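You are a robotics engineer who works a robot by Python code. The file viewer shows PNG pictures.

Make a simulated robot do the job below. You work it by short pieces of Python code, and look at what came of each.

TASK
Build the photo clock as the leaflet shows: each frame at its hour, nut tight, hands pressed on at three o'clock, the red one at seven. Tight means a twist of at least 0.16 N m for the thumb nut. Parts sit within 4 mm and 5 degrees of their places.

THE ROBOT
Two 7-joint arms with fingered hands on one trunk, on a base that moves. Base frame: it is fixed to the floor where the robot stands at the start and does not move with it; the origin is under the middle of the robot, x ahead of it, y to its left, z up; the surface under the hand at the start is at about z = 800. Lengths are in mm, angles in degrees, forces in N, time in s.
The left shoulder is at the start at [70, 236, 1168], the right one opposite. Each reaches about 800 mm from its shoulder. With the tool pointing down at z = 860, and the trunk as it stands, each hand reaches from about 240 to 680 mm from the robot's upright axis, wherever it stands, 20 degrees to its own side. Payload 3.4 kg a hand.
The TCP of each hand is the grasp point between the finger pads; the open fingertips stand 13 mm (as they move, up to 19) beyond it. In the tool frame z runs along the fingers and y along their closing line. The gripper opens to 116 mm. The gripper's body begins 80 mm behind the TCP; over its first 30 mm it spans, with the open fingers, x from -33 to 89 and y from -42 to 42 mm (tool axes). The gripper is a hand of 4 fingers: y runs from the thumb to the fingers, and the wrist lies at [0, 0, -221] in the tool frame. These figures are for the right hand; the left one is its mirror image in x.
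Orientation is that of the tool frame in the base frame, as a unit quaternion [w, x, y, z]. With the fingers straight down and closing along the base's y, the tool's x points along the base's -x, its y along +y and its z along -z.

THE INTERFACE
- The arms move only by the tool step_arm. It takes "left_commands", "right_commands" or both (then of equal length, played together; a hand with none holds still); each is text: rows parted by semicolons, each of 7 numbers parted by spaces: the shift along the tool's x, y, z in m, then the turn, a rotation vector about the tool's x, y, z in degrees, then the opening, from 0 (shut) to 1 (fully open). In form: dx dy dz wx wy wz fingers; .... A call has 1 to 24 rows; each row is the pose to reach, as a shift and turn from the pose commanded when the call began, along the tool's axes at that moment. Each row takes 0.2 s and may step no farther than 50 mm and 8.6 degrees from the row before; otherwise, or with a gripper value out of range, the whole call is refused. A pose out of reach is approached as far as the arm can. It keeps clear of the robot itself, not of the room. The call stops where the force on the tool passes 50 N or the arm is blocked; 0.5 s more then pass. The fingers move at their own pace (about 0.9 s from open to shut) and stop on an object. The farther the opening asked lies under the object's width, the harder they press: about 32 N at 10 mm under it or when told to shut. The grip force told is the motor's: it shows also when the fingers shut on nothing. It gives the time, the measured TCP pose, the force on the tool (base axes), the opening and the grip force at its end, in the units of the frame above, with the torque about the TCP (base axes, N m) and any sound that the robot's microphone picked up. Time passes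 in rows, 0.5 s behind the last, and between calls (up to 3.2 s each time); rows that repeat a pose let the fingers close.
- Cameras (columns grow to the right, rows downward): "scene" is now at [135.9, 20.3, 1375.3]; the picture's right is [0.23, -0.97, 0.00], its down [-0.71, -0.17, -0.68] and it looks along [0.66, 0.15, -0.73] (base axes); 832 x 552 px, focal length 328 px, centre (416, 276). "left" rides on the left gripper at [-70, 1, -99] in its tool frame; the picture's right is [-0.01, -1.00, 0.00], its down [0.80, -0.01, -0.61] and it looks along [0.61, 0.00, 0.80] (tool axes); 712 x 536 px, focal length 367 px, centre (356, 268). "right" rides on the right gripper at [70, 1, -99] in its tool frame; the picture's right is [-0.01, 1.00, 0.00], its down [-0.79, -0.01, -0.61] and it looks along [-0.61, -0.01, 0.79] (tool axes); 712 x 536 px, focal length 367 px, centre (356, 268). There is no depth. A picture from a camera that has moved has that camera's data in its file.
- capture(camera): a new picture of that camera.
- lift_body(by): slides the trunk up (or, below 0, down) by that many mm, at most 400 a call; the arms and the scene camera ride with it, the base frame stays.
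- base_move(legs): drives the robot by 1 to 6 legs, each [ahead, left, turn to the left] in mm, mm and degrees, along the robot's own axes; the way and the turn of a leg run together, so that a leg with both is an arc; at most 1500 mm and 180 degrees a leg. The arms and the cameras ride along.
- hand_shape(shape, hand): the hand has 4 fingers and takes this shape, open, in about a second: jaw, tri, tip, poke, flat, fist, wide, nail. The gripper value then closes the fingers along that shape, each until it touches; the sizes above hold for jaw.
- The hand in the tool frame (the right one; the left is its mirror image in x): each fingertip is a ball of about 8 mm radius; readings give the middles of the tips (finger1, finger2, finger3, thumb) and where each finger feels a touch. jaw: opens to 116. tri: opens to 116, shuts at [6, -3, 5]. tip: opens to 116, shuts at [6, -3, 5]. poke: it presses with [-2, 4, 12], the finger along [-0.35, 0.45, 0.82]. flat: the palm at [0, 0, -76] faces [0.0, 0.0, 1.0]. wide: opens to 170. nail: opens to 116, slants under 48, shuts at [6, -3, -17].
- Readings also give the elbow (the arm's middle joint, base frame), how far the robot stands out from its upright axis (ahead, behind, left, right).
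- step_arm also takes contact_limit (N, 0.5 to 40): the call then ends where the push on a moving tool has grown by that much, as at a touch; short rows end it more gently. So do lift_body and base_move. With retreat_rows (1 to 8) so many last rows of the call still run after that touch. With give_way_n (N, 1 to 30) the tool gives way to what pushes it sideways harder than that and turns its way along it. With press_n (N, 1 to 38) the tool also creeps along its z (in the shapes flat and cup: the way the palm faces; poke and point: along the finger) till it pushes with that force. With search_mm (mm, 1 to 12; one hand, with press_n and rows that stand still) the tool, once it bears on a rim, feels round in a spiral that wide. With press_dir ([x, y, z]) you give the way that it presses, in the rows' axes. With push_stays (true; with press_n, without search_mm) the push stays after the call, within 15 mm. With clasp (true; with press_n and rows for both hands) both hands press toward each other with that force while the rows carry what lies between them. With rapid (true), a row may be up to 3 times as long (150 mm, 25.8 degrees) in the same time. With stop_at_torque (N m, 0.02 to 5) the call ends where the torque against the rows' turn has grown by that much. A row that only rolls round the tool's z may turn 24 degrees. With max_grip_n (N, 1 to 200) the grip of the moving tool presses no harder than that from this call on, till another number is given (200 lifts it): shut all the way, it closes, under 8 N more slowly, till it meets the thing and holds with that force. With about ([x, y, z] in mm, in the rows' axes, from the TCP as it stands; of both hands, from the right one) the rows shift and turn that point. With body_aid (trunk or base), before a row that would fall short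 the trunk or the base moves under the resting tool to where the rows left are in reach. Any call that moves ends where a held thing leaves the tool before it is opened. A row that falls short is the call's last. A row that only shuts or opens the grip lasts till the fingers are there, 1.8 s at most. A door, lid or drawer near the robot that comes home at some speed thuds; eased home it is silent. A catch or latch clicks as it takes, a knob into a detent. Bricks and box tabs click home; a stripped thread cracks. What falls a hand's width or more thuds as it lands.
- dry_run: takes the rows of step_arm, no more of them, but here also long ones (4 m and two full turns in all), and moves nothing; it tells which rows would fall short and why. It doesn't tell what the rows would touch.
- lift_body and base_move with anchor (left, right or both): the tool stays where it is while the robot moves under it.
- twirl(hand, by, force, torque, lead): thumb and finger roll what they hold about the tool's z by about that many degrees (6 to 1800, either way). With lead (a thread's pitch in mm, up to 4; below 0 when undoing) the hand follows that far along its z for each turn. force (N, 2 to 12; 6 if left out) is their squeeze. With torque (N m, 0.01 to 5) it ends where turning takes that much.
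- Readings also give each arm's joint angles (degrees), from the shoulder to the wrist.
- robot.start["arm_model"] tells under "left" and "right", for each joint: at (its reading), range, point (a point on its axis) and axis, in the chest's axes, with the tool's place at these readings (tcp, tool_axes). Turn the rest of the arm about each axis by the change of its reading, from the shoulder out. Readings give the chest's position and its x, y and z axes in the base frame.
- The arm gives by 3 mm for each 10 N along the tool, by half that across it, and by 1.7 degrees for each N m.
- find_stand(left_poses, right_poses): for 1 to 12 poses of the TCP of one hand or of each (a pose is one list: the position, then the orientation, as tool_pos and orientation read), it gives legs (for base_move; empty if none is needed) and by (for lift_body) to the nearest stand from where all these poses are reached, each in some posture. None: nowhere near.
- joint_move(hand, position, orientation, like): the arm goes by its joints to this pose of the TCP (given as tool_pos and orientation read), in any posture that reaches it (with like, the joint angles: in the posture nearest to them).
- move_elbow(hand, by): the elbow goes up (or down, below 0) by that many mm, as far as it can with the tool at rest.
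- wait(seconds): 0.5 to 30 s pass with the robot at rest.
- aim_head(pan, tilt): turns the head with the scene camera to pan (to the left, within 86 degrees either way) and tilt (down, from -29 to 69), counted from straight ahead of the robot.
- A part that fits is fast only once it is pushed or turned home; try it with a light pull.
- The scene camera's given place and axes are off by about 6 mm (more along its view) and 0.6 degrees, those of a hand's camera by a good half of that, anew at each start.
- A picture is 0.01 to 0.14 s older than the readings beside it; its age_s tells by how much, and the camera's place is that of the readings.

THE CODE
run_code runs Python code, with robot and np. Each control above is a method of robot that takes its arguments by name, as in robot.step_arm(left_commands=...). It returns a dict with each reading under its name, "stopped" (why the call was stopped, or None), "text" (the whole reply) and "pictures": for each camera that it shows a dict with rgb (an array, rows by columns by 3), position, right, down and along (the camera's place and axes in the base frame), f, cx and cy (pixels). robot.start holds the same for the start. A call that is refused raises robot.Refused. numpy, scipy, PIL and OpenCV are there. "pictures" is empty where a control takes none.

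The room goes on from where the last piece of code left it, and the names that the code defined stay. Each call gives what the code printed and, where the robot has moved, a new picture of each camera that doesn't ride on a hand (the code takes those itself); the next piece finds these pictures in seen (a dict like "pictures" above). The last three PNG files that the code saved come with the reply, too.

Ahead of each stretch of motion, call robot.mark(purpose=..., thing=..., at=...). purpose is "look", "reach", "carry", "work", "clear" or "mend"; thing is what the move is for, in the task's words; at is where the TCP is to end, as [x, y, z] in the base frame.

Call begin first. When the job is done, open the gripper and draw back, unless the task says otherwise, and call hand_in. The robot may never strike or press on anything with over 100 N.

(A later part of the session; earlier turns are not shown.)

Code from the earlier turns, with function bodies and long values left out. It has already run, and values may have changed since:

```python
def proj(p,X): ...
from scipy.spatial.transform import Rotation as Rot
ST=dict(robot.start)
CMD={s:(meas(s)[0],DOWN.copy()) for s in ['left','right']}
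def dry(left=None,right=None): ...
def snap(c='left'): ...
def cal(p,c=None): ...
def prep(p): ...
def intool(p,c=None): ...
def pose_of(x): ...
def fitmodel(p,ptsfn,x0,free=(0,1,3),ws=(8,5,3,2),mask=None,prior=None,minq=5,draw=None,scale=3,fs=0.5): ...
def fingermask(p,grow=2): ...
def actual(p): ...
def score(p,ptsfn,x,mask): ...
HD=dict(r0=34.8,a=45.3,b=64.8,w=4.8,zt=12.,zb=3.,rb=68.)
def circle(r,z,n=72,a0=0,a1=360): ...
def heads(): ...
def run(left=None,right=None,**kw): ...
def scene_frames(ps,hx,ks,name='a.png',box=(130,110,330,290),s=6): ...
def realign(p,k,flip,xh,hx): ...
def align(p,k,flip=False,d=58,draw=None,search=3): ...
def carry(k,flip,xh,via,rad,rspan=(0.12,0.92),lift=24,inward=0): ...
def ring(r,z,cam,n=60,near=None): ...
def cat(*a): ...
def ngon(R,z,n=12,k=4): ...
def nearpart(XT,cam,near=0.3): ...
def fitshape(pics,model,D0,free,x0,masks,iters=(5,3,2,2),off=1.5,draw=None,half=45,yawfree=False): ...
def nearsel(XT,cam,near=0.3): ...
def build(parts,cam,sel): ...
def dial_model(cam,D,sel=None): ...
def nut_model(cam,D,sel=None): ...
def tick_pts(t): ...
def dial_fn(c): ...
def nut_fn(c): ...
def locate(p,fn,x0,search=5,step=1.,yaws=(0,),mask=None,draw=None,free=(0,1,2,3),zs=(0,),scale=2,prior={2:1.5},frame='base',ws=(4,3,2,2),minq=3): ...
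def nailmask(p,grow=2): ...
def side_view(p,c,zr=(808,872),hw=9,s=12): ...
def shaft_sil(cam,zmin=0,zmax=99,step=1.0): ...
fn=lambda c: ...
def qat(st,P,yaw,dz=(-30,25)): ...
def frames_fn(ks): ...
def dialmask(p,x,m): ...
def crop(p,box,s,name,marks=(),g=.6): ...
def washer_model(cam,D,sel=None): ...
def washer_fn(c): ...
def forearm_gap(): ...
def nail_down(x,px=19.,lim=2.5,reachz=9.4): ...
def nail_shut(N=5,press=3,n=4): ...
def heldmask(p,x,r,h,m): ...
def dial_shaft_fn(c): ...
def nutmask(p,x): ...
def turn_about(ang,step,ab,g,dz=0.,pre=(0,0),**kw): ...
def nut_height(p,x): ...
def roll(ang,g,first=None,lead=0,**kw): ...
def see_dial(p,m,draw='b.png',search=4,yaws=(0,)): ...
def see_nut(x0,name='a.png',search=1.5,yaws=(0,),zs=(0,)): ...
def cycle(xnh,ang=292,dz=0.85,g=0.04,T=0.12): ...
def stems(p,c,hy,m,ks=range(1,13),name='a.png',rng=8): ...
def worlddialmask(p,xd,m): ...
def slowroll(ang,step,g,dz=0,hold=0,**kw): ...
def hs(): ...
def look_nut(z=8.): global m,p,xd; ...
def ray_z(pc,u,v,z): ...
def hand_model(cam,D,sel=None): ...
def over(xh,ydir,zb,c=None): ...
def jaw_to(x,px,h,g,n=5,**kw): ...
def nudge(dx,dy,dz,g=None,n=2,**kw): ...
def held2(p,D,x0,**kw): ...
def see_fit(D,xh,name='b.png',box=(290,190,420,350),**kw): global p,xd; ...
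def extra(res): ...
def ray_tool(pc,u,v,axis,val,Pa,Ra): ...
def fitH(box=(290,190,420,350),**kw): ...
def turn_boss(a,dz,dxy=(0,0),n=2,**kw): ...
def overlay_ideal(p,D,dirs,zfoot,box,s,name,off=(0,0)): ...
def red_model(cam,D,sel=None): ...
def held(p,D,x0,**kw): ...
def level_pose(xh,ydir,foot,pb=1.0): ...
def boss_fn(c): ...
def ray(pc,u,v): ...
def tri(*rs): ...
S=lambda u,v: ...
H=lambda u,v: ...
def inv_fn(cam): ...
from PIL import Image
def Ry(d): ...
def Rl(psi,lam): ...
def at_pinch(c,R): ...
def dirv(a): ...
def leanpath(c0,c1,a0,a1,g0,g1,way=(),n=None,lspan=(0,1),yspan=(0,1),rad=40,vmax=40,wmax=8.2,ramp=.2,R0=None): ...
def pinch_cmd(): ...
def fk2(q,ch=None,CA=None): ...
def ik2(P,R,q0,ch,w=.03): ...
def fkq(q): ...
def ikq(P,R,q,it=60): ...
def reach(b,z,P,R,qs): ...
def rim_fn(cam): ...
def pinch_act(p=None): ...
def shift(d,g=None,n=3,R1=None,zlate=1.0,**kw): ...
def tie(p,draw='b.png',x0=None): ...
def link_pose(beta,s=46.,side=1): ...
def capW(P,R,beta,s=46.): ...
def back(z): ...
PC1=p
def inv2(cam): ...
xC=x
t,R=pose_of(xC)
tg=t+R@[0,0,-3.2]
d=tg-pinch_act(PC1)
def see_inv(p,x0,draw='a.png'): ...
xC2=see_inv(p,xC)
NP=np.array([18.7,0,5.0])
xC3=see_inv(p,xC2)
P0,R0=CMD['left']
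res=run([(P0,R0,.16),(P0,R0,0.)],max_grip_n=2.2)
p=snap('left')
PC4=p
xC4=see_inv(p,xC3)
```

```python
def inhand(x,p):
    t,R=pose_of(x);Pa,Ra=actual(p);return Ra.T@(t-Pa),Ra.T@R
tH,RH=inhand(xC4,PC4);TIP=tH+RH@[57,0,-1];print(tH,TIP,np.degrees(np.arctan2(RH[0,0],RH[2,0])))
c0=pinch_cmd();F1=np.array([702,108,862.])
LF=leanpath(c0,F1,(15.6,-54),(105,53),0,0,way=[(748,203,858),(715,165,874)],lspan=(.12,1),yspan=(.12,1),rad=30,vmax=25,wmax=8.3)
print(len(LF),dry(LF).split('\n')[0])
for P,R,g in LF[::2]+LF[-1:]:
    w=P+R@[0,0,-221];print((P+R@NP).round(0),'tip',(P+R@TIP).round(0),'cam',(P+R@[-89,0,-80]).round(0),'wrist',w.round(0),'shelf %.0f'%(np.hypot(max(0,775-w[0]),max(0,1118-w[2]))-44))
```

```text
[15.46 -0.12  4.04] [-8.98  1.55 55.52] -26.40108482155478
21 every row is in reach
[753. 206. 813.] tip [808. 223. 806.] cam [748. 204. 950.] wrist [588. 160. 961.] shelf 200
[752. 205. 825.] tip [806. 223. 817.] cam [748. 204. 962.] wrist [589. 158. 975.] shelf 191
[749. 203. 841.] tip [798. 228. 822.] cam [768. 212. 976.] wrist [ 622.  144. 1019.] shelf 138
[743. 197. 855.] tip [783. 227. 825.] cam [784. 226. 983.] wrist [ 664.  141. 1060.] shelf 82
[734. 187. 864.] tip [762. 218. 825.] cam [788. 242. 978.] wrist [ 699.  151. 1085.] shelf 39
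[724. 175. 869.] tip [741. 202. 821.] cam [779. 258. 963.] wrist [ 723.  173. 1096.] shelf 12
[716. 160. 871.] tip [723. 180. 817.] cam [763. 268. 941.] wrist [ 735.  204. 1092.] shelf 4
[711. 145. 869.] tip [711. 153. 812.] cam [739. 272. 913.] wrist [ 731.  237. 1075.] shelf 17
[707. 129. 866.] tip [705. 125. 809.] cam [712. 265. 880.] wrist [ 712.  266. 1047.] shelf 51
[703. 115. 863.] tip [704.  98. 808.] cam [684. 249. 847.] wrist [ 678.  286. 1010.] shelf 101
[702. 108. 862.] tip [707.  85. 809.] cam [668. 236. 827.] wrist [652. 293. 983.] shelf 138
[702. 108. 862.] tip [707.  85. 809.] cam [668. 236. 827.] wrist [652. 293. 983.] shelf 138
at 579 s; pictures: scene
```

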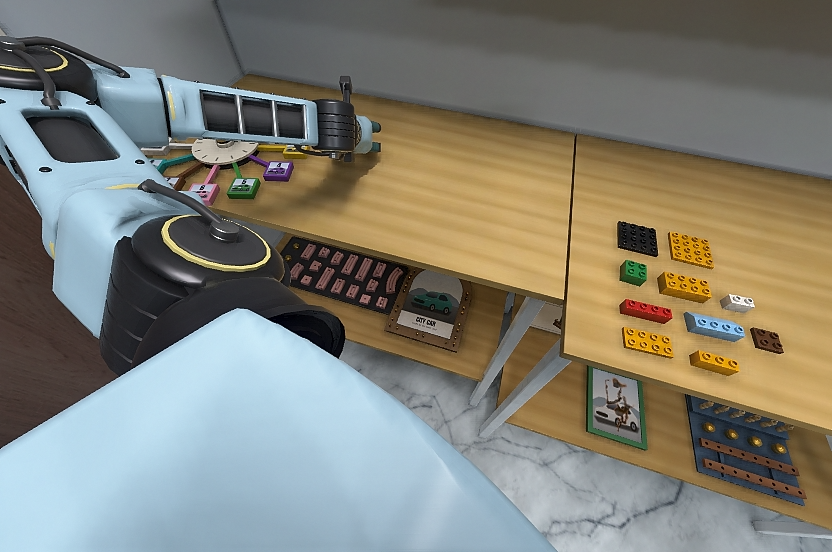

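```python
p=snap('left');x=see_inv(p,xC4,draw=None);t_,R_=inhand(x,p);print(t_,tH)
if np.linalg.norm(t_-tH)<1.5:
    F1=np.array([685,108,861.])
    LF=leanpath(c0,F1,(15.6,-54),(105,53),0,0,way=[(738,201,856),(690,165,873)],lspan=(.12,1),yspan=(.12,1),rad=30,vmax=25,wmax=8.3)
    print(min(np.hypot(max(0,775-(P+R@[0,0,-221])[0]),max(0,1118-(P+R@[0,0,-221])[2]))-44 for P,R,g in LF),min((P+R@TIP)[2] for P,R,g in LF[2:]))
    robot.mark(purpose='mend',thing='red hand',at=[round(float(v),1) for v in LF[-1][0]])
    res=run(LF);hs();print(extra(res),ST['left_joint angles'])
    p=snap('left');PE1=p
    Image.fromarray(p['rgb']).resize((1068,804),Image.LANCZOS).save('a.png')
    pt=intool(p);X,_=inv2(np.array([-100,0,100.]))
    crop(p,(290,140,420,330),6,'b.png',marks=[(proj(pt,X@RH.T+tH),(0,255,255))])
    print(pinch_act(),pinch_cmd())
```

```text
[754.32 207.17 812.43  17.5    9.21   0.5 ] (93, 0.22) pinch in part [-0.6   0.1  -3.31] tips [array([-0.16, 15.1 , -2.98]), array([ -2.1 , -14.76,  -3.33])] pinch z 809.2641347287349
[15.47 -0.11  4.06] [15.46 -0.12  4.04]
22.106470025345004 807.2195231995861
t 585.5 touch [None, [18.8, 9.0, 3.9], [18.4, -7.8, 3.9], None] tips [[-18.8, 15.5, 3.3], [18.3, 15.0, 4.8], [19.3, -14.9, 4.1], [-19.2, -14.8, 3.8]] w 17.0 g 1.8 F [0.4, -0.4, -0.2] T [-0.02, 0.04, 0.0] pos [681.4, 124.5, 847.8] yaw 104.71
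{} [54.8, 106.4, -75.1, 88.3, -22.0, 58.0, -0.3]
[685.09 110.21 860.86] [685. 108. 861.]
at 586 s; pictures: scene, a.png, b.png
```

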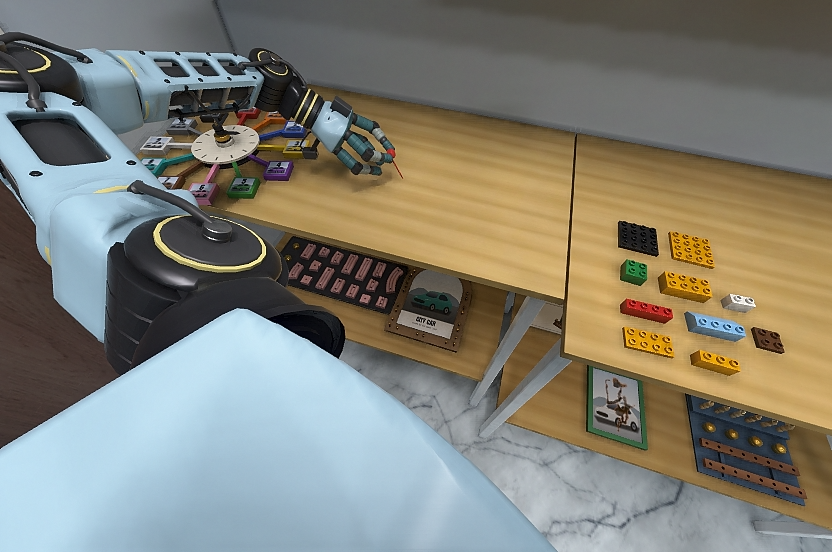

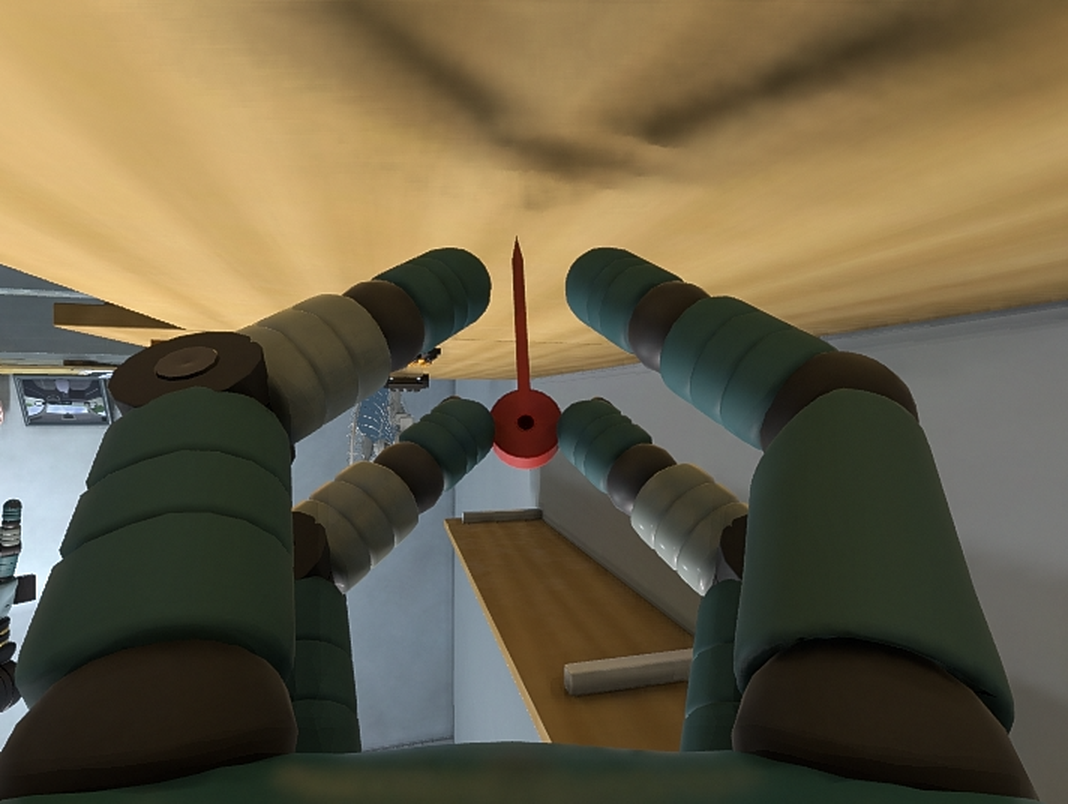

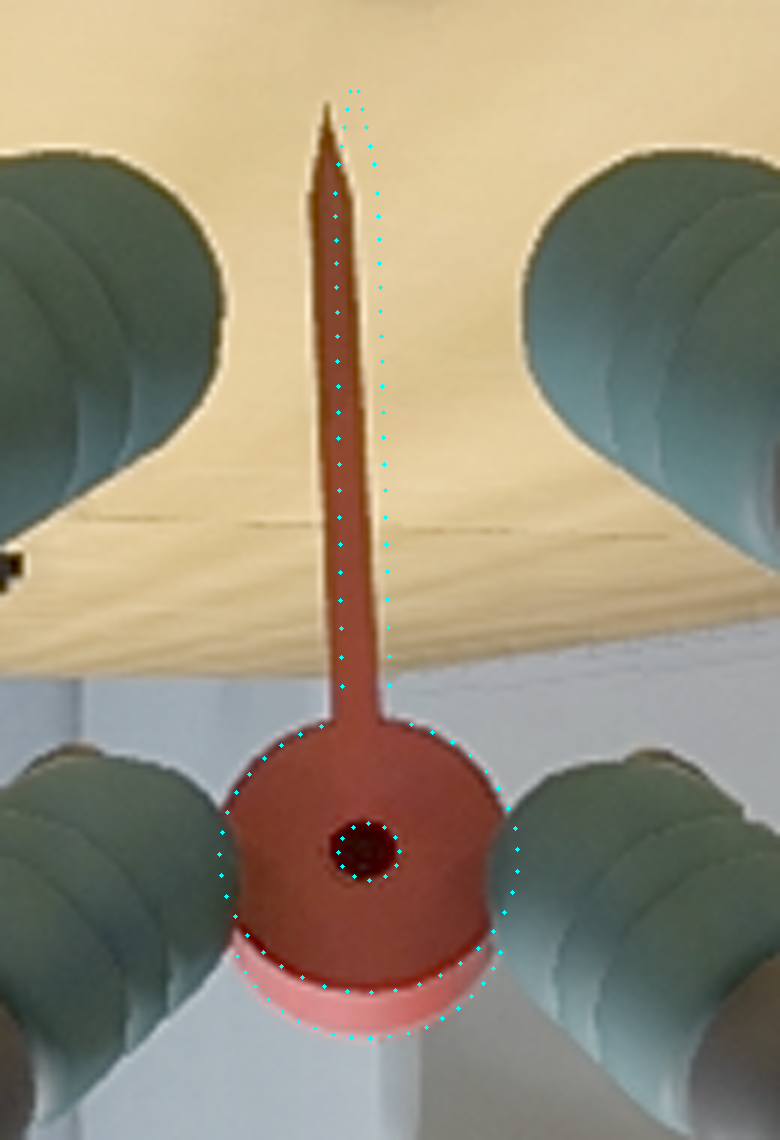

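```python
def fit_tool(p,t0,R0,fn,draw='a.png',**kw):
    """fit the part in the tool frame, in a frame that starts at (t0,R0)"""
    q=intool(p);prep(p);q2=dict(p);q2.update(position=R0.T@(q['position']-t0),right=R0.T@q['right'],down=R0.T@q['down'],along=R0.T@q['along'])
    m=fingermask(p,1);rg=np.arange(-2,2.1,1.)
    b=max((score(q2,fn,np.array([i,j,k,y,pi,0.]),m),i,j,k,y,pi) for i in rg for j in (-.7,0,.7) for k in (-3,-1.5,0,1.5,3) for y in (-3,0,3) for pi in kw.get('pis',(-4,0,4)))
    x,i=fitmodel(q2,fn,np.r_[b[1:],0],free=(0,1,2,3,4,5),ws=(4,3,2,2),mask=m,draw=draw,scale=6,prior={2:3,4:8,5:3},minq=3)
    t,R=pose_of(x);t=t0+R0@t;R=R0@R
    print(i,'pinch in part',R.T@(NP-t),'beta %.1f'%np.degrees(np.arctan2(R[0,0],R[2,0])),'y axis of tool in part',R.T@[0,1,0]);return t,R
tH,RH=fit_tool(PE1,tH,RH,inv2)
LK=57.6;hh=dirv(105);cS=pinch_cmd();zo=cS[2]-pinch_act(PE1)[2]
def piv(e,lam):
    z=800.3+LK*np.sin(np.radians(e));bk=1.06*LK*(np.cos(np.radians(e))-np.cos(np.radians(74)));c=cS+hh*bk;c[2]=z+zo;R=Rl(105,lam);return (at_pinch(c,R),R,0.)
LP=[(CMD['left'][0]+[0,0,-2.5],CMD['left'][1],0.)]+[piv(e,l) for e,l in ((74,53),(70,53),(66,53),(62,53),(58,52),(54,50.5),(51,48.5),(50,48))]
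print([(P+R@NP).round(1).tolist() for P,R,g in LP])
robot.mark(purpose='mend',thing='red hand',at=[round(float(v),1) for v in piv(10,-15)[0]])
res=run(LP,contact_limit=3);hs();print(extra(res))
p=snap('left');PE2=p
crop(p,(290,140,420,350),6,'b.png')
def spin(t,R,d):
    Q=Ry(d);return NP+Q@(t-NP),Q@R
t2,R2=fit_tool(p,*spin(tH,RH,18),inv2,pis=(-8,-4,0,4,8));Pa,Ra=actual(p);print('tip',Pa+Ra@(t2+R2@[57,0,0]),pinch_act())
```

```text
(96, 0.15) pinch in part [-0.81 -0.22 -3.21] beta -27.9 y axis of tool in part [ 0.06  1.   -0.01]
[[685.0, 108.0, 858.5], [685.0, 108.0, 855.8], [684.0, 111.9, 854.6], [682.9, 115.7, 853.1], [681.9, 119.4, 851.3], [681.0, 123.0, 849.3], [680.1, 126.4, 847.0], [679.4, 128.9, 845.2], [679.2, 129.7, 844.6]]
t 587.9 touch [None, [18.8, 9.1, 3.7], [19.2, -8.2, 4.9], None] tips [[-18.8, 15.5, 3.3], [18.3, 15.0, 4.8], [19.3, -14.9, 4.1], [-19.2, -14.8, 3.8]] w 17.0 g 2.0 F [0.1, -0.2, 0.3] T [-0.02, -0.02, 0.0] pos [675.2, 146.2, 833.8] yaw 104.83
{}
(97, 0.16) pinch in part [-0.41 -0.25 -2.31] beta -3.5 y axis of tool in part [0.06 1.   0.01]
tip [686.64  93.44 801.73] [680.54 131.65 844.21]
at 588 s; pictures: scene, b.png, a.png
```

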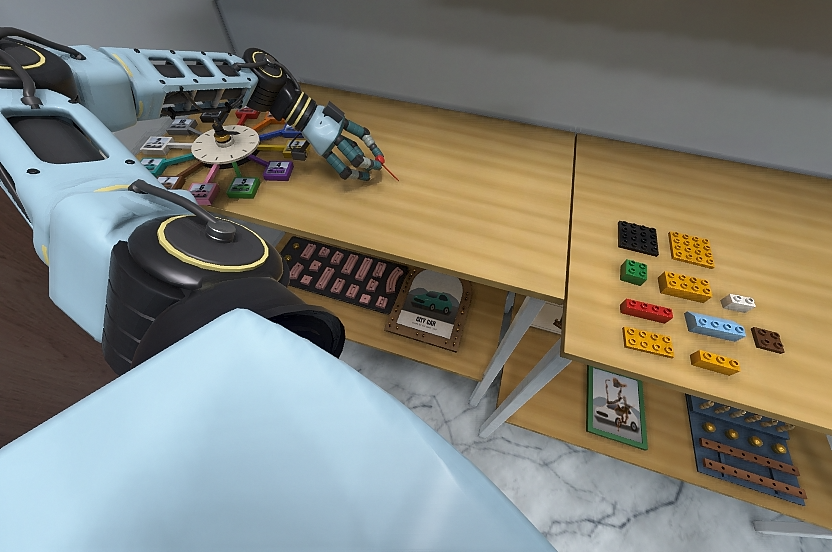

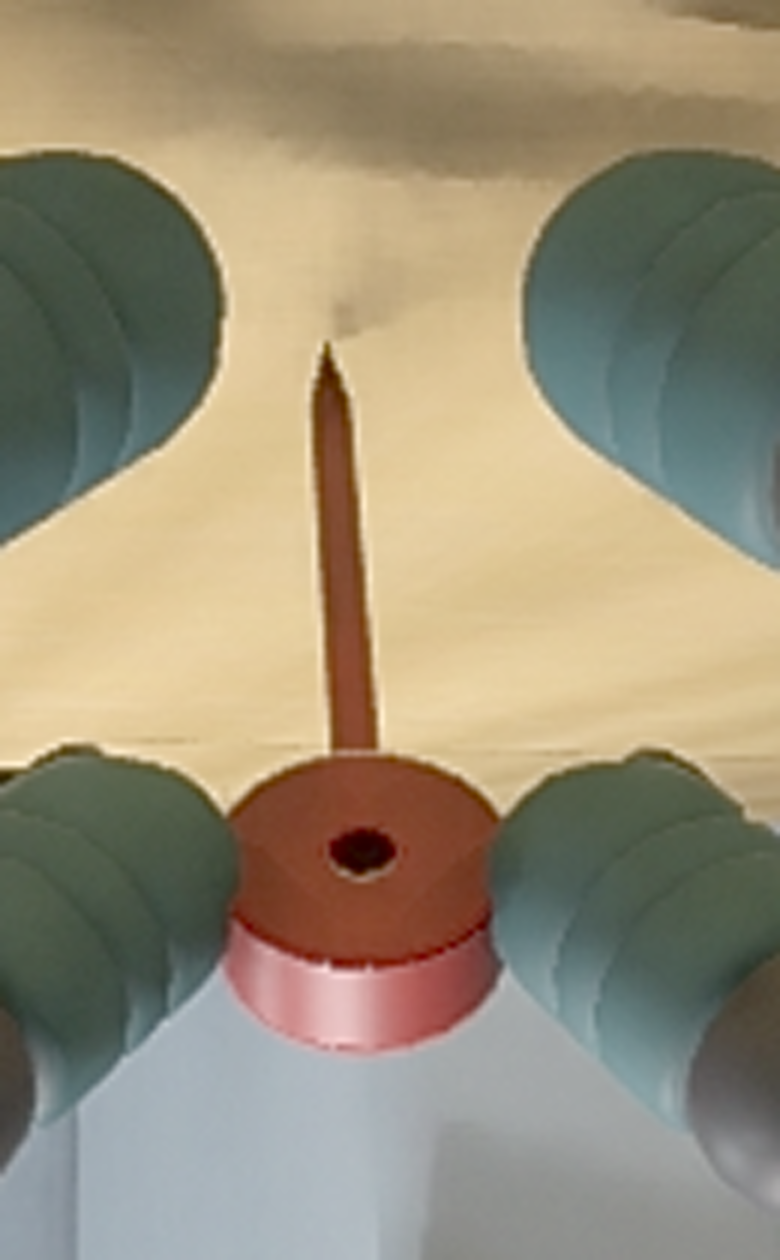

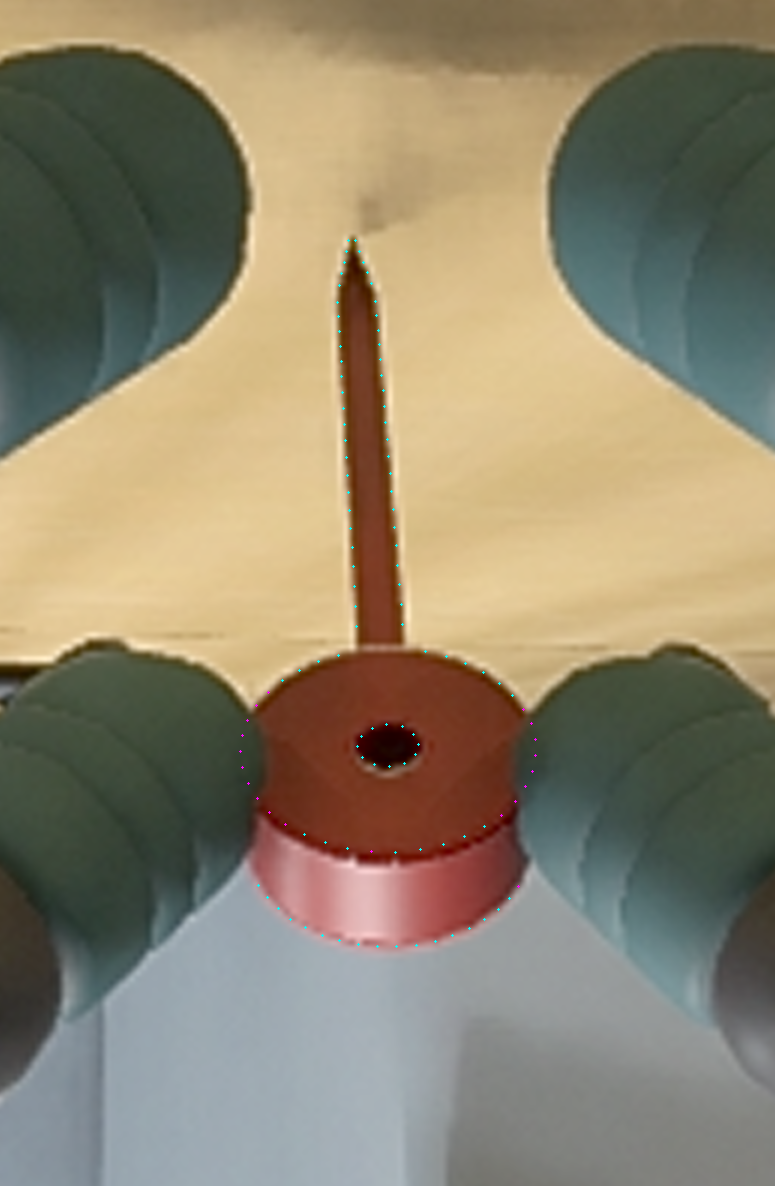

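```python
Pa,Ra=actual(PE2);tipW=Pa+Ra@(t2+R2@[57,0,0]);ca=pinch_act(PE2);cS=pinch_cmd();offs=cS-ca
rad0=np.linalg.norm((ca-tipW)[:2]);T0=ca-dirv(105)*rad0;print(tipW,T0,rad0,offs)
def orb(e,lam,yaw):
    r=rad0+1.03*LK*(np.cos(np.radians(e))-np.cos(np.radians(49.6)));c=T0+dirv(yaw)*r;c[2]=800.3+LK*np.sin(np.radians(e));R=Rl(yaw,lam);return (at_pinch(c+offs,R),R,0.)
ks=[(48.5,46.8,105),(46,44.3,104.5),(43,41.2,103),(40,38,100.5),(37,34.5,97),(34,30.8,92),(31.5,27.7,86),(29,24.5,79),(27,21.7,71.5),(25,19,64),(23,16.2,56.5),(21.3,13.8,49),(19.7,11.5,41.3),(18.2,9.2,33.5),(16.8,7,25.7),(15.6,5.2,18),(14.5,3.5,10.5),(13.7,2.2,4),(13.2,1.3,-1.5),(13,1,-5)]
LO=[orb(*k) for k in ks];print(dry(LO).split('\n')[0])
for P,R,g in LO[::3]+LO[-1:]: print((P+R@NP).round(0),'near low %.1f'%((P+R@[-19,0,4])[2]-9),'wrist',(P+R@[0,0,-221]).round(0))
```

```text
[686.64  93.44 801.73] [690.55  94.28 844.21] 38.6854560521576 [-1.34 -1.99  0.36]
every row is in reach
[679. 130. 844.] near low 808.0 wrist [633. 302. 985.]
[681. 137. 838.] near low 806.3 wrist [ 653.  289. 1004.]
[693. 143. 831.] near low 805.1 wrist [ 701.  264. 1022.]
[713. 141. 825.] near low 804.7 wrist [ 753.  223. 1033.]
[731. 129. 820.] near low 804.5 wrist [ 779.  171. 1038.]
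[744. 110. 816.] near low 804.7 wrist [ 781.  122. 1040.]
[747.  91. 814.] near low 805.0 wrist [ 771.   90. 1039.]
[747.  87. 814.] near low 805.0 wrist [ 770.   85. 1039.]
at 590 s; pictures: scene
```

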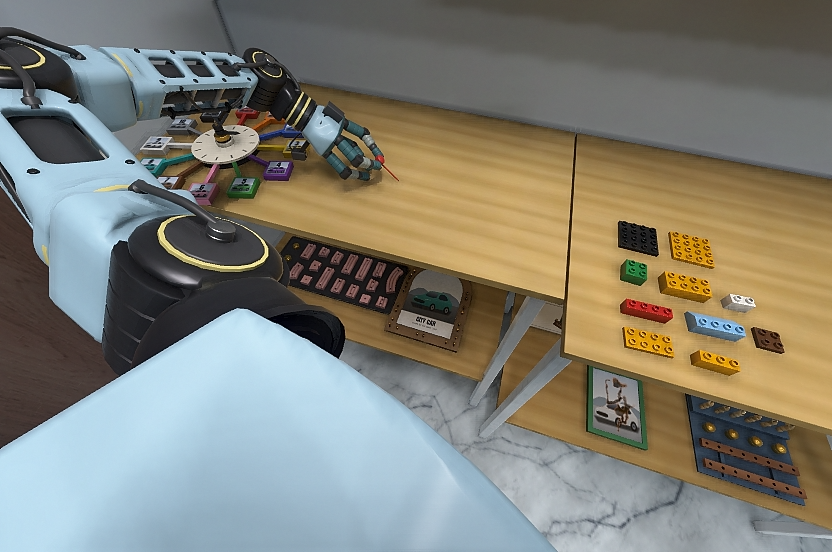

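```python
def orb(e,lam,yaw):
    r=38.5+1.03*LK*(np.cos(np.radians(e))-np.cos(np.radians(49.6)));c=tipW+dirv(yaw)*r+dirv(yaw-90)*4.0;c[2]=800.3+LK*np.sin(np.radians(e));R=Rl(yaw,lam);return (at_pinch(c+offs,R),R,0.)
LO=[orb(*k) for k in ks]
robot.mark(purpose='mend',thing='red hand',at=[round(float(v),1) for v in LO[-1][0]])
res=run(LO[:8],contact_limit=3);hs();print(extra(res))
p=snap('left');PE3=p
crop(p,(290,140,420,380),5,'b.png')
def side_fn(cam):
    A,B=circle(8.72,0,48);C,E=circle(8.72,-8,48);f=lambda X:(X[:,:2]@cam[:2])/8.72/np.linalg.norm(cam[:2])>.3
    return np.vstack([A[f(A)],C[f(C)]]),np.vstack([B[f(A)],E[f(C)]])
t3,R3=spin(t2,R2,44);pt=intool(p);X=np.vstack([circle(8.72,0,48)[0],circle(8.72,-8,48)[0],[[s,0,0] for s in range(10,58,4)]])
crop(p,(290,220,420,350),8,'a.png',marks=[(proj(pt,X@R3.T+t3),(0,255,255)),(proj(pt,[NP]),(255,255,0))]);print(pinch_act())
```

```text
t 592.6 touch [None, [17.6, 6.5, 3.4], [18.4, -9.1, 3.3], None] tips [[-18.7, 13.0, 5.1], [19.4, 12.6, 3.7], [18.9, -12.8, 4.5], [-18.6, -13.6, 4.0]] w 13.9 g 2.3 F [-0.8, -0.7, -1.2] T [0.01, -0.02, 0.01] pos [703.6, 162.8, 824.9] yaw 79.31
{}
[698.94 144.19 828.37]
at 593 s; pictures: scene, b.png, a.png
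```

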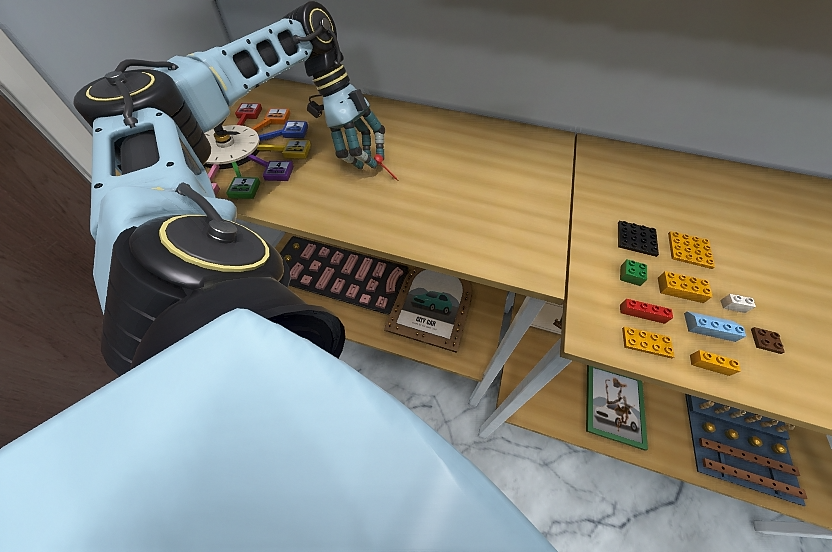

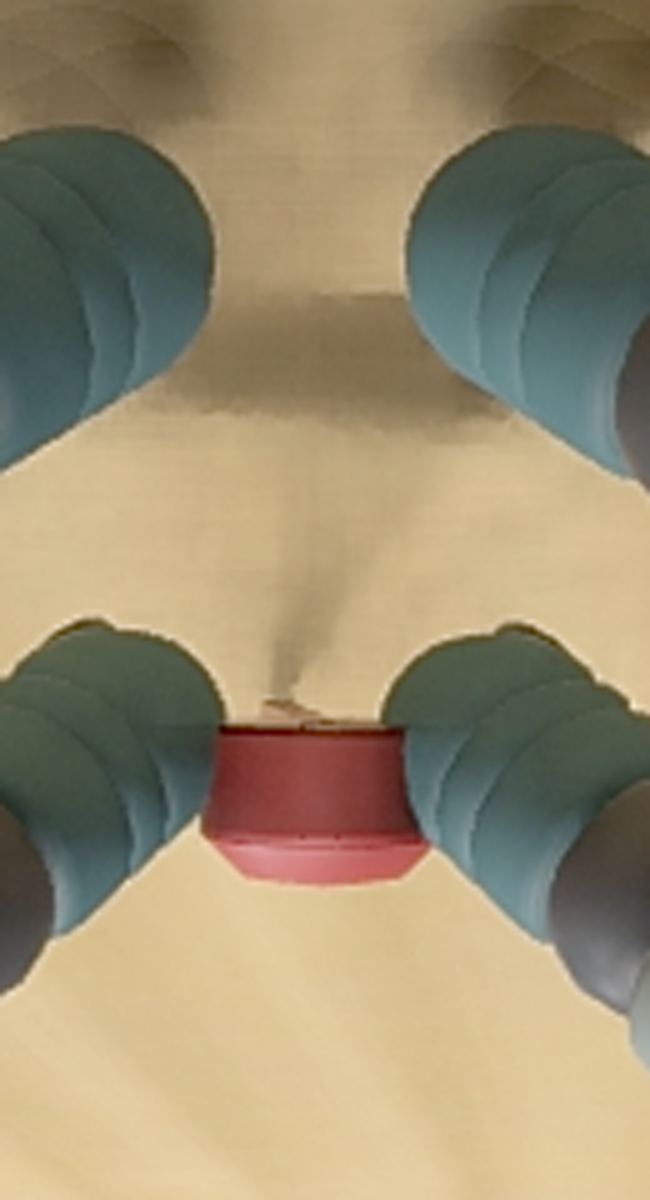

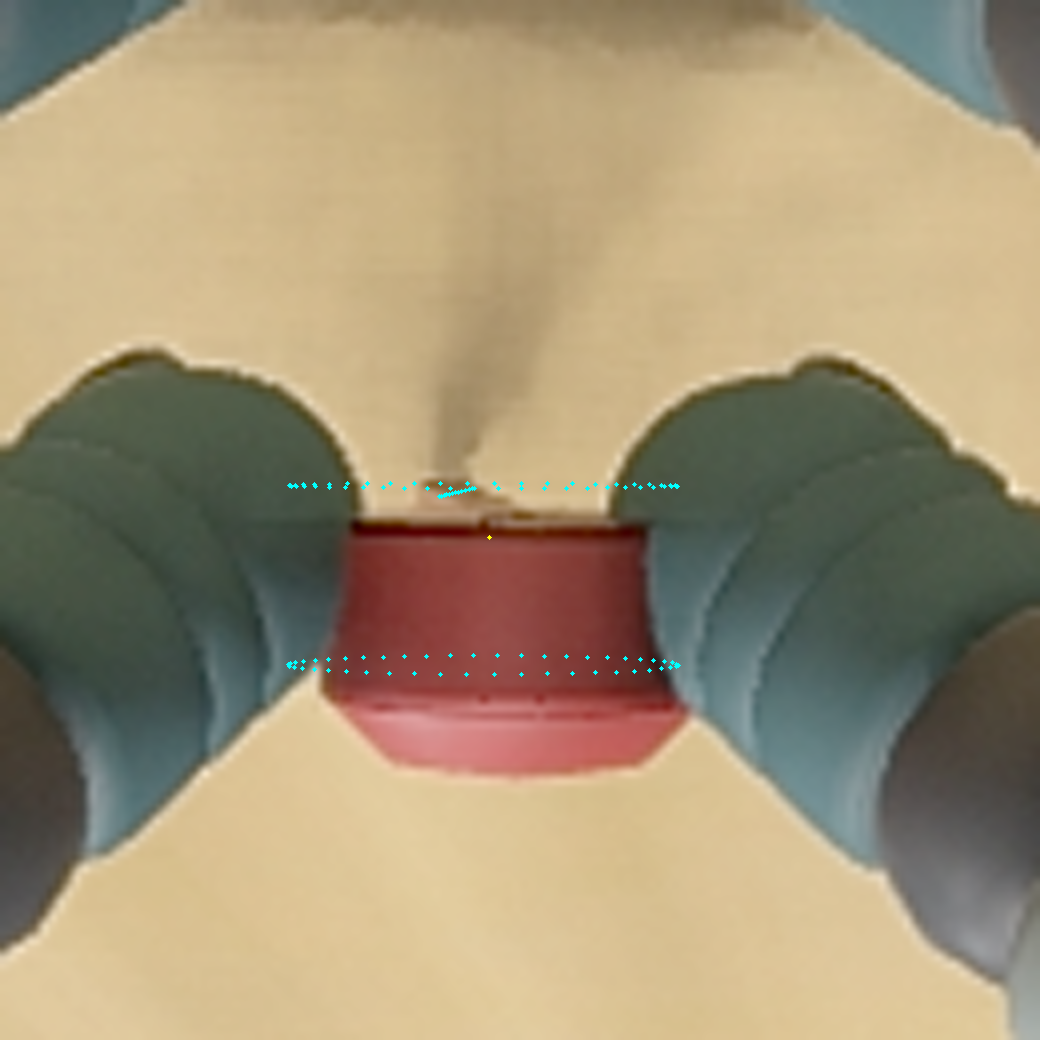

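```python
def orb(e,lam,yaw,dr=0,g=0.):
    r=38.5+dr+1.03*LK*(np.cos(np.radians(e))-np.cos(np.radians(49.6)));c=tipW+dirv(yaw)*r+dirv(yaw-90)*4.0;c[2]=800.3+LK*np.sin(np.radians(e));R=Rl(yaw,lam);return (at_pinch(c+offs,R),R,g)
ks2=[(27,22,73,-.5),(24.5,18.6,66,-1),(22,15,59,-1.3),(19.7,11.7,52,-1.5),(17.7,8.7,44.5,-1.6),(16,6.2,37,-1.6),(14.6,4.2,29.3,-1.6),(13.5,2.4,21.5,-1.6),(12.6,1,13.7,-1.6),(12,0,6.5,-1.6),(11.6,-.7,1.5,-1.6),(11.5,-1,0,-1.6)]
LO2=[orb(*k) for k in ks2];print([round(float((P+R@[-19,0,4])[2]-9),1) for P,R,g in LO2])
res=run(LO2);hs();print(extra(res))
p=snap('left');PE4=p
crop(p,(290,140,420,400),4,'b.png');print(pinch_act())
if not res['stopped']:
    P0,R0=CMD['left'];res=run([(P0,R0,.24)]);hs();print(extra(res))
    p=snap('left');PE5=p;crop(p,(270,140,440,420),4,'a.png')
```

```text
[804.6, 804.5, 804.4, 804.4, 804.5, 804.5, 804.4, 804.5, 804.6, 804.6, 804.7, 804.8]
t 597.5 touch [None, [17.5, 7.9, 4.2], [19.0, -8.9, 4.5], None] tips [[-18.7, 13.0, 5.1], [19.4, 12.6, 3.7], [18.9, -12.8, 4.5], [-18.6, -13.6, 4.0]] w 13.8 g 3.1 F [0.2, -0.2, 0.6] T [0.0, 0.03, -0.02] pos [761.0, 88.1, 815.8] yaw 0.11
{}
[742.82  88.87 810.39]
t 598.9 touch None tips [[-18.6, 22.1, 4.9], [19.5, 22.0, 4.9], [19.3, -21.6, 4.5], [-19.3, -22.3, 5.1]] w 26.9 g 0.0 F [-0.2, -0.2, -0.6] T [-0.02, 0.0, -0.03] pos [761.0, 87.9, 816.2] yaw 0.11
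{'left_mean force': [0.22, 0.07, -0.02], 'right_mean force': [-0.22, 0.33, 0.05]}
at 599 s; pictures: scene, b.png, a.png
```

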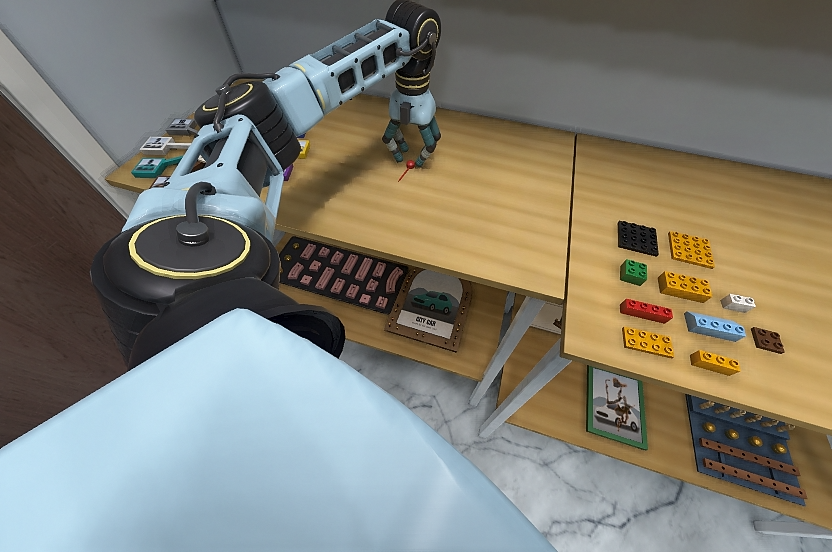

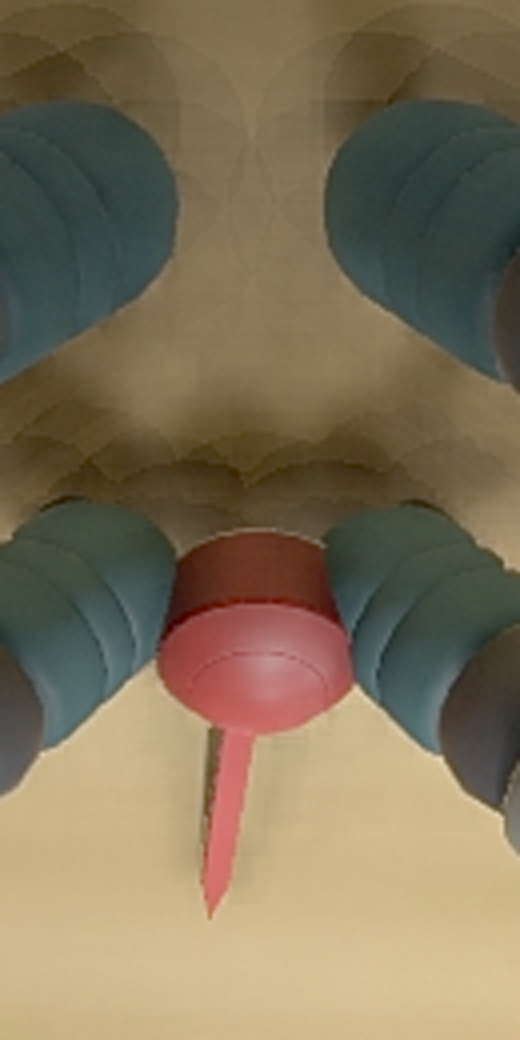

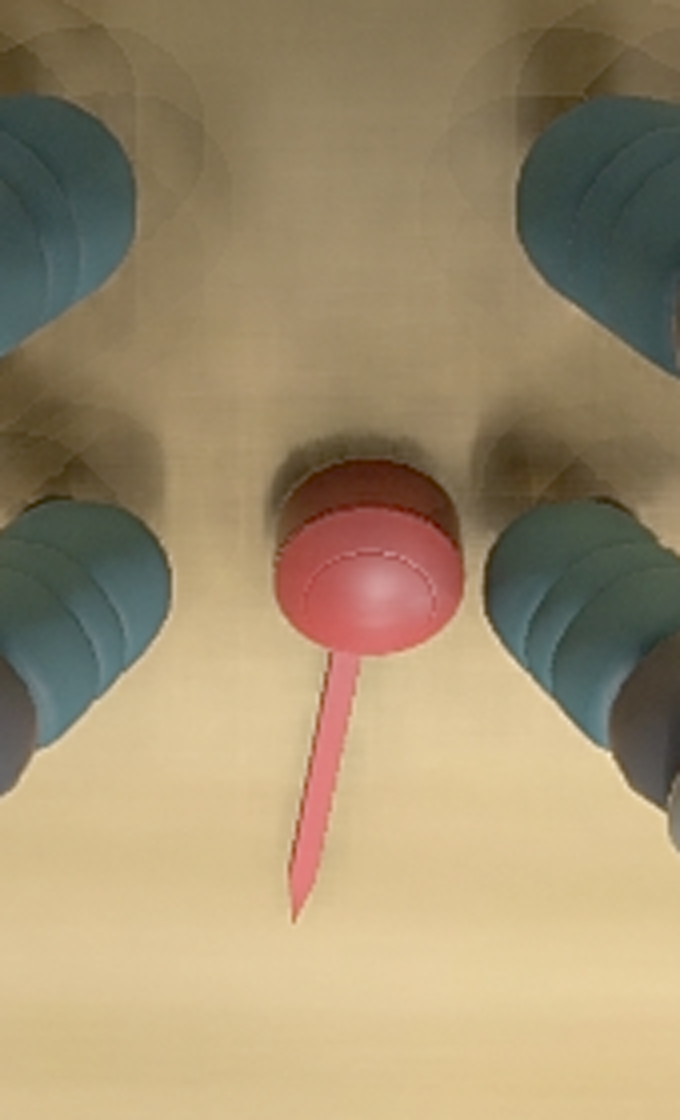

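```python
def up_fn(cam):
    """upright red hand: foot, wall top, dome shoulder, blade"""
    X=[];T=[]
    for sg in (1,-1):
        for s in np.linspace(11,49,20): X.append([s,sg*1.45,2. if cam[1]*sg<4 else 0.]);T.append([1,0,0])
    X=np.array(X);T=np.array(T,float);vis=np.ones(len(X),bool)
    for z,r in ((3,9.7),(5.5,9.7),(8,9.7),(11.4,7.3)):
        Q=X+(cam-X)*((z-X[:,2])/(cam[2]-X[:,2]))[:,None];vis&=np.hypot(Q[:,0],Q[:,1])>r
    A,B=circle(8.72,0,48);C,E=circle(8.72,8.03,48);F,G_=circle(RD,HD,32);u=cam[:2]/np.linalg.norm(cam[:2]);sl=np.linalg.norm(cam[:2])/cam[2]
    a=(A[:,:2]@u/8.72>.3)&(sl>.15);c=(C[:,:2]@u/8.72>-.25)|(sl<.6)
    return np.vstack([A[a],C[c],F,X[vis]]),np.vstack([B[a],E[c],G_,T[vis]])
p=PE5;pc=cal(p);g0=ray_z(pc,270+370/4,140+578/4,808);g1=ray_z(pc,270+296/4,140+922/4,801);y0=np.degrees(np.arctan2(*(g1-g0)[[1,0]]));print(g0,g1,y0,np.linalg.norm((g1-g0)[:2]))
best=[]
for RD in (5.9,6.1,6.3):
  for HD in (10.7,11.1,11.5):
    x,i=locate(p,up_fn,[g0[0],g0[1],800,y0,0,0],mask=fingermask(p,1),search=1,step=.5,yaws=(-1,0,1),zs=(-1,0,1),free=(0,1,2,3),prior={2:2.},scale=7);print(RD,HD,x[:4],i)
RD,HD=6.1,11.1
x,i=locate(p,up_fn,[g0[0],g0[1],800,y0,0,0],mask=fingermask(p,1),search=1,step=.5,yaws=(-1,0,1),zs=(-1,0,1),free=(0,1,2,3),prior={2:2.},scale=7,draw='a.png');xU=x
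print(pinch_act(p),pinch_cmd())
```

```text
[741.97  84.57 808.  ] [683.24  92.1  801.  ] 172.69774061045226 59.20228236507658
5.9 10.7 [741.99  84.6  801.37 172.08] (105, 0.38)
5.9 11.1 [741.29  84.59 800.32 172.14] (107, 0.35)
5.9 11.5 [740.94  84.61 799.75 172.21] (107, 0.34)
6.1 10.7 [741.59  84.58 800.77 172.1 ] (106, 0.39)
6.1 11.1 [741.05  84.59 799.9  172.17] (107, 0.35)
6.1 11.5 [740.94  84.59 799.75 172.19] (108, 0.37)
6.3 10.7 [741.28  84.57 800.27 172.11] (106, 0.33)
6.3 11.1 [741.08  84.59 799.93 172.17] (107, 0.35)
6.3 11.5 [740.91  84.59 799.73 172.19] (108, 0.4)
[742.84  88.65 810.68] [741.88  87.45 812.14]
at 599 s; pictures: a.png
```

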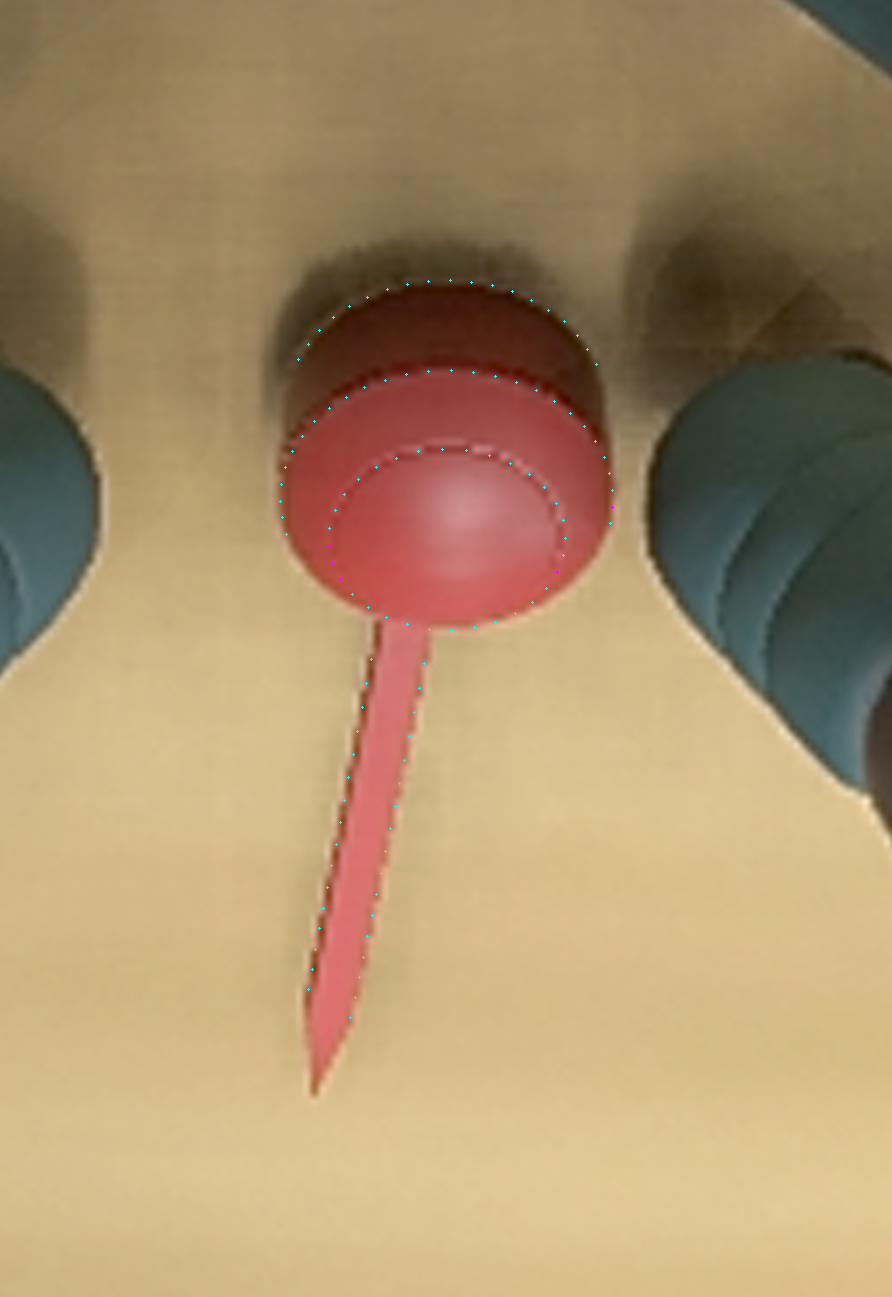

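```python
NP=np.array([19.0,0,4.8])
robot.mark(purpose='reach',thing='red hand',at=[round(float(v),1) for v in at_pinch([741,84.6,809.2],Rl(-7.8,-8))])
d=np.r_[xU[:2],809.6]-pinch_act(PE5);print(d)
P0,R0=CMD['left'];c=P0+R0@NP;R1=Rl(-7.8,-8);w=Rot.from_matrix(R0.T@R1).as_rotvec();seq=[]
for a,dz in ((.25,0),(.6,0),(.9,0),(1,d[2]*.5),(1,d[2]),(1,d[2]-.6),(1,d[2]-1.2),(1,d[2]-1.8),(1,d[2]-2.4)):
    R=R0@Rot.from_rotvec(w*a).as_matrix();seq.append((c+np.r_[d[:2]*a,dz]-R@NP,R,.24-.03*a))
res=run(seq,contact_limit=1.5);hs();print(extra(res))
def see_up(p,x0,draw='a.png',free=(0,1,2,3),**kw):
    a=dict(mask=fingermask(p,1),search=1.5,step=.5,yaws=(-1,0,1),zs=(-1,0,1),free=free,prior={2:2.,4:4,5:3},scale=7,draw=draw);a.update(kw)
    x,i=locate(p,up_fn,x0,**a)
    t,R=pose_of(x);Pa,Ra=actual(p);c=Pa+Ra@NP;print(x,i,'pinch in part',R.T@(c-t),'tips',[R.T@(Pa+Ra@q-t) for q in p['tips'][[1,2]]],'pinch',c);return x
p=snap('left');PF1=p;xU1=see_up(p,xU);print(seq[-1][0],CMD['left'][0])
```

```text
[-1.49 -4.06 -1.27]
STOPPED stopped in row 9 (left hand): the force on the tool changed by as much as was asked; the commanded pose now lies on the row's line, as far along as the tool got
t 601.4 touch None tips [[-19.1, 21.0, 5.0], [19.1, 19.9, 3.8], [18.9, -20.3, 4.9], [-19.2, -21.5, 5.0]] w 24.1 g 0.0 F [0.5, 0.1, -0.4] T [0.02, 0.01, -0.02] pos [757.3, 83.3, 817.1] yaw -7.70
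{'stopped in row 9 (left hand)': "the force on the tool changed by as much as was asked; the commanded pose now lies on the row's line, as far along as the tool got"}
[740.27  85.82 801.38 172.03   0.     0.  ] (130, 0.37) pinch in part [ 0.61 -0.36  8.44] tips [array([  0.94, -20.25,   9.42]), array([ 0.41, 19.94,  8.34])] pinch [739.72  86.25 809.81]
[758.07  80.93 816.06] [757.3  83.3 817.1]
at 601 s; pictures: scene, a.png
```

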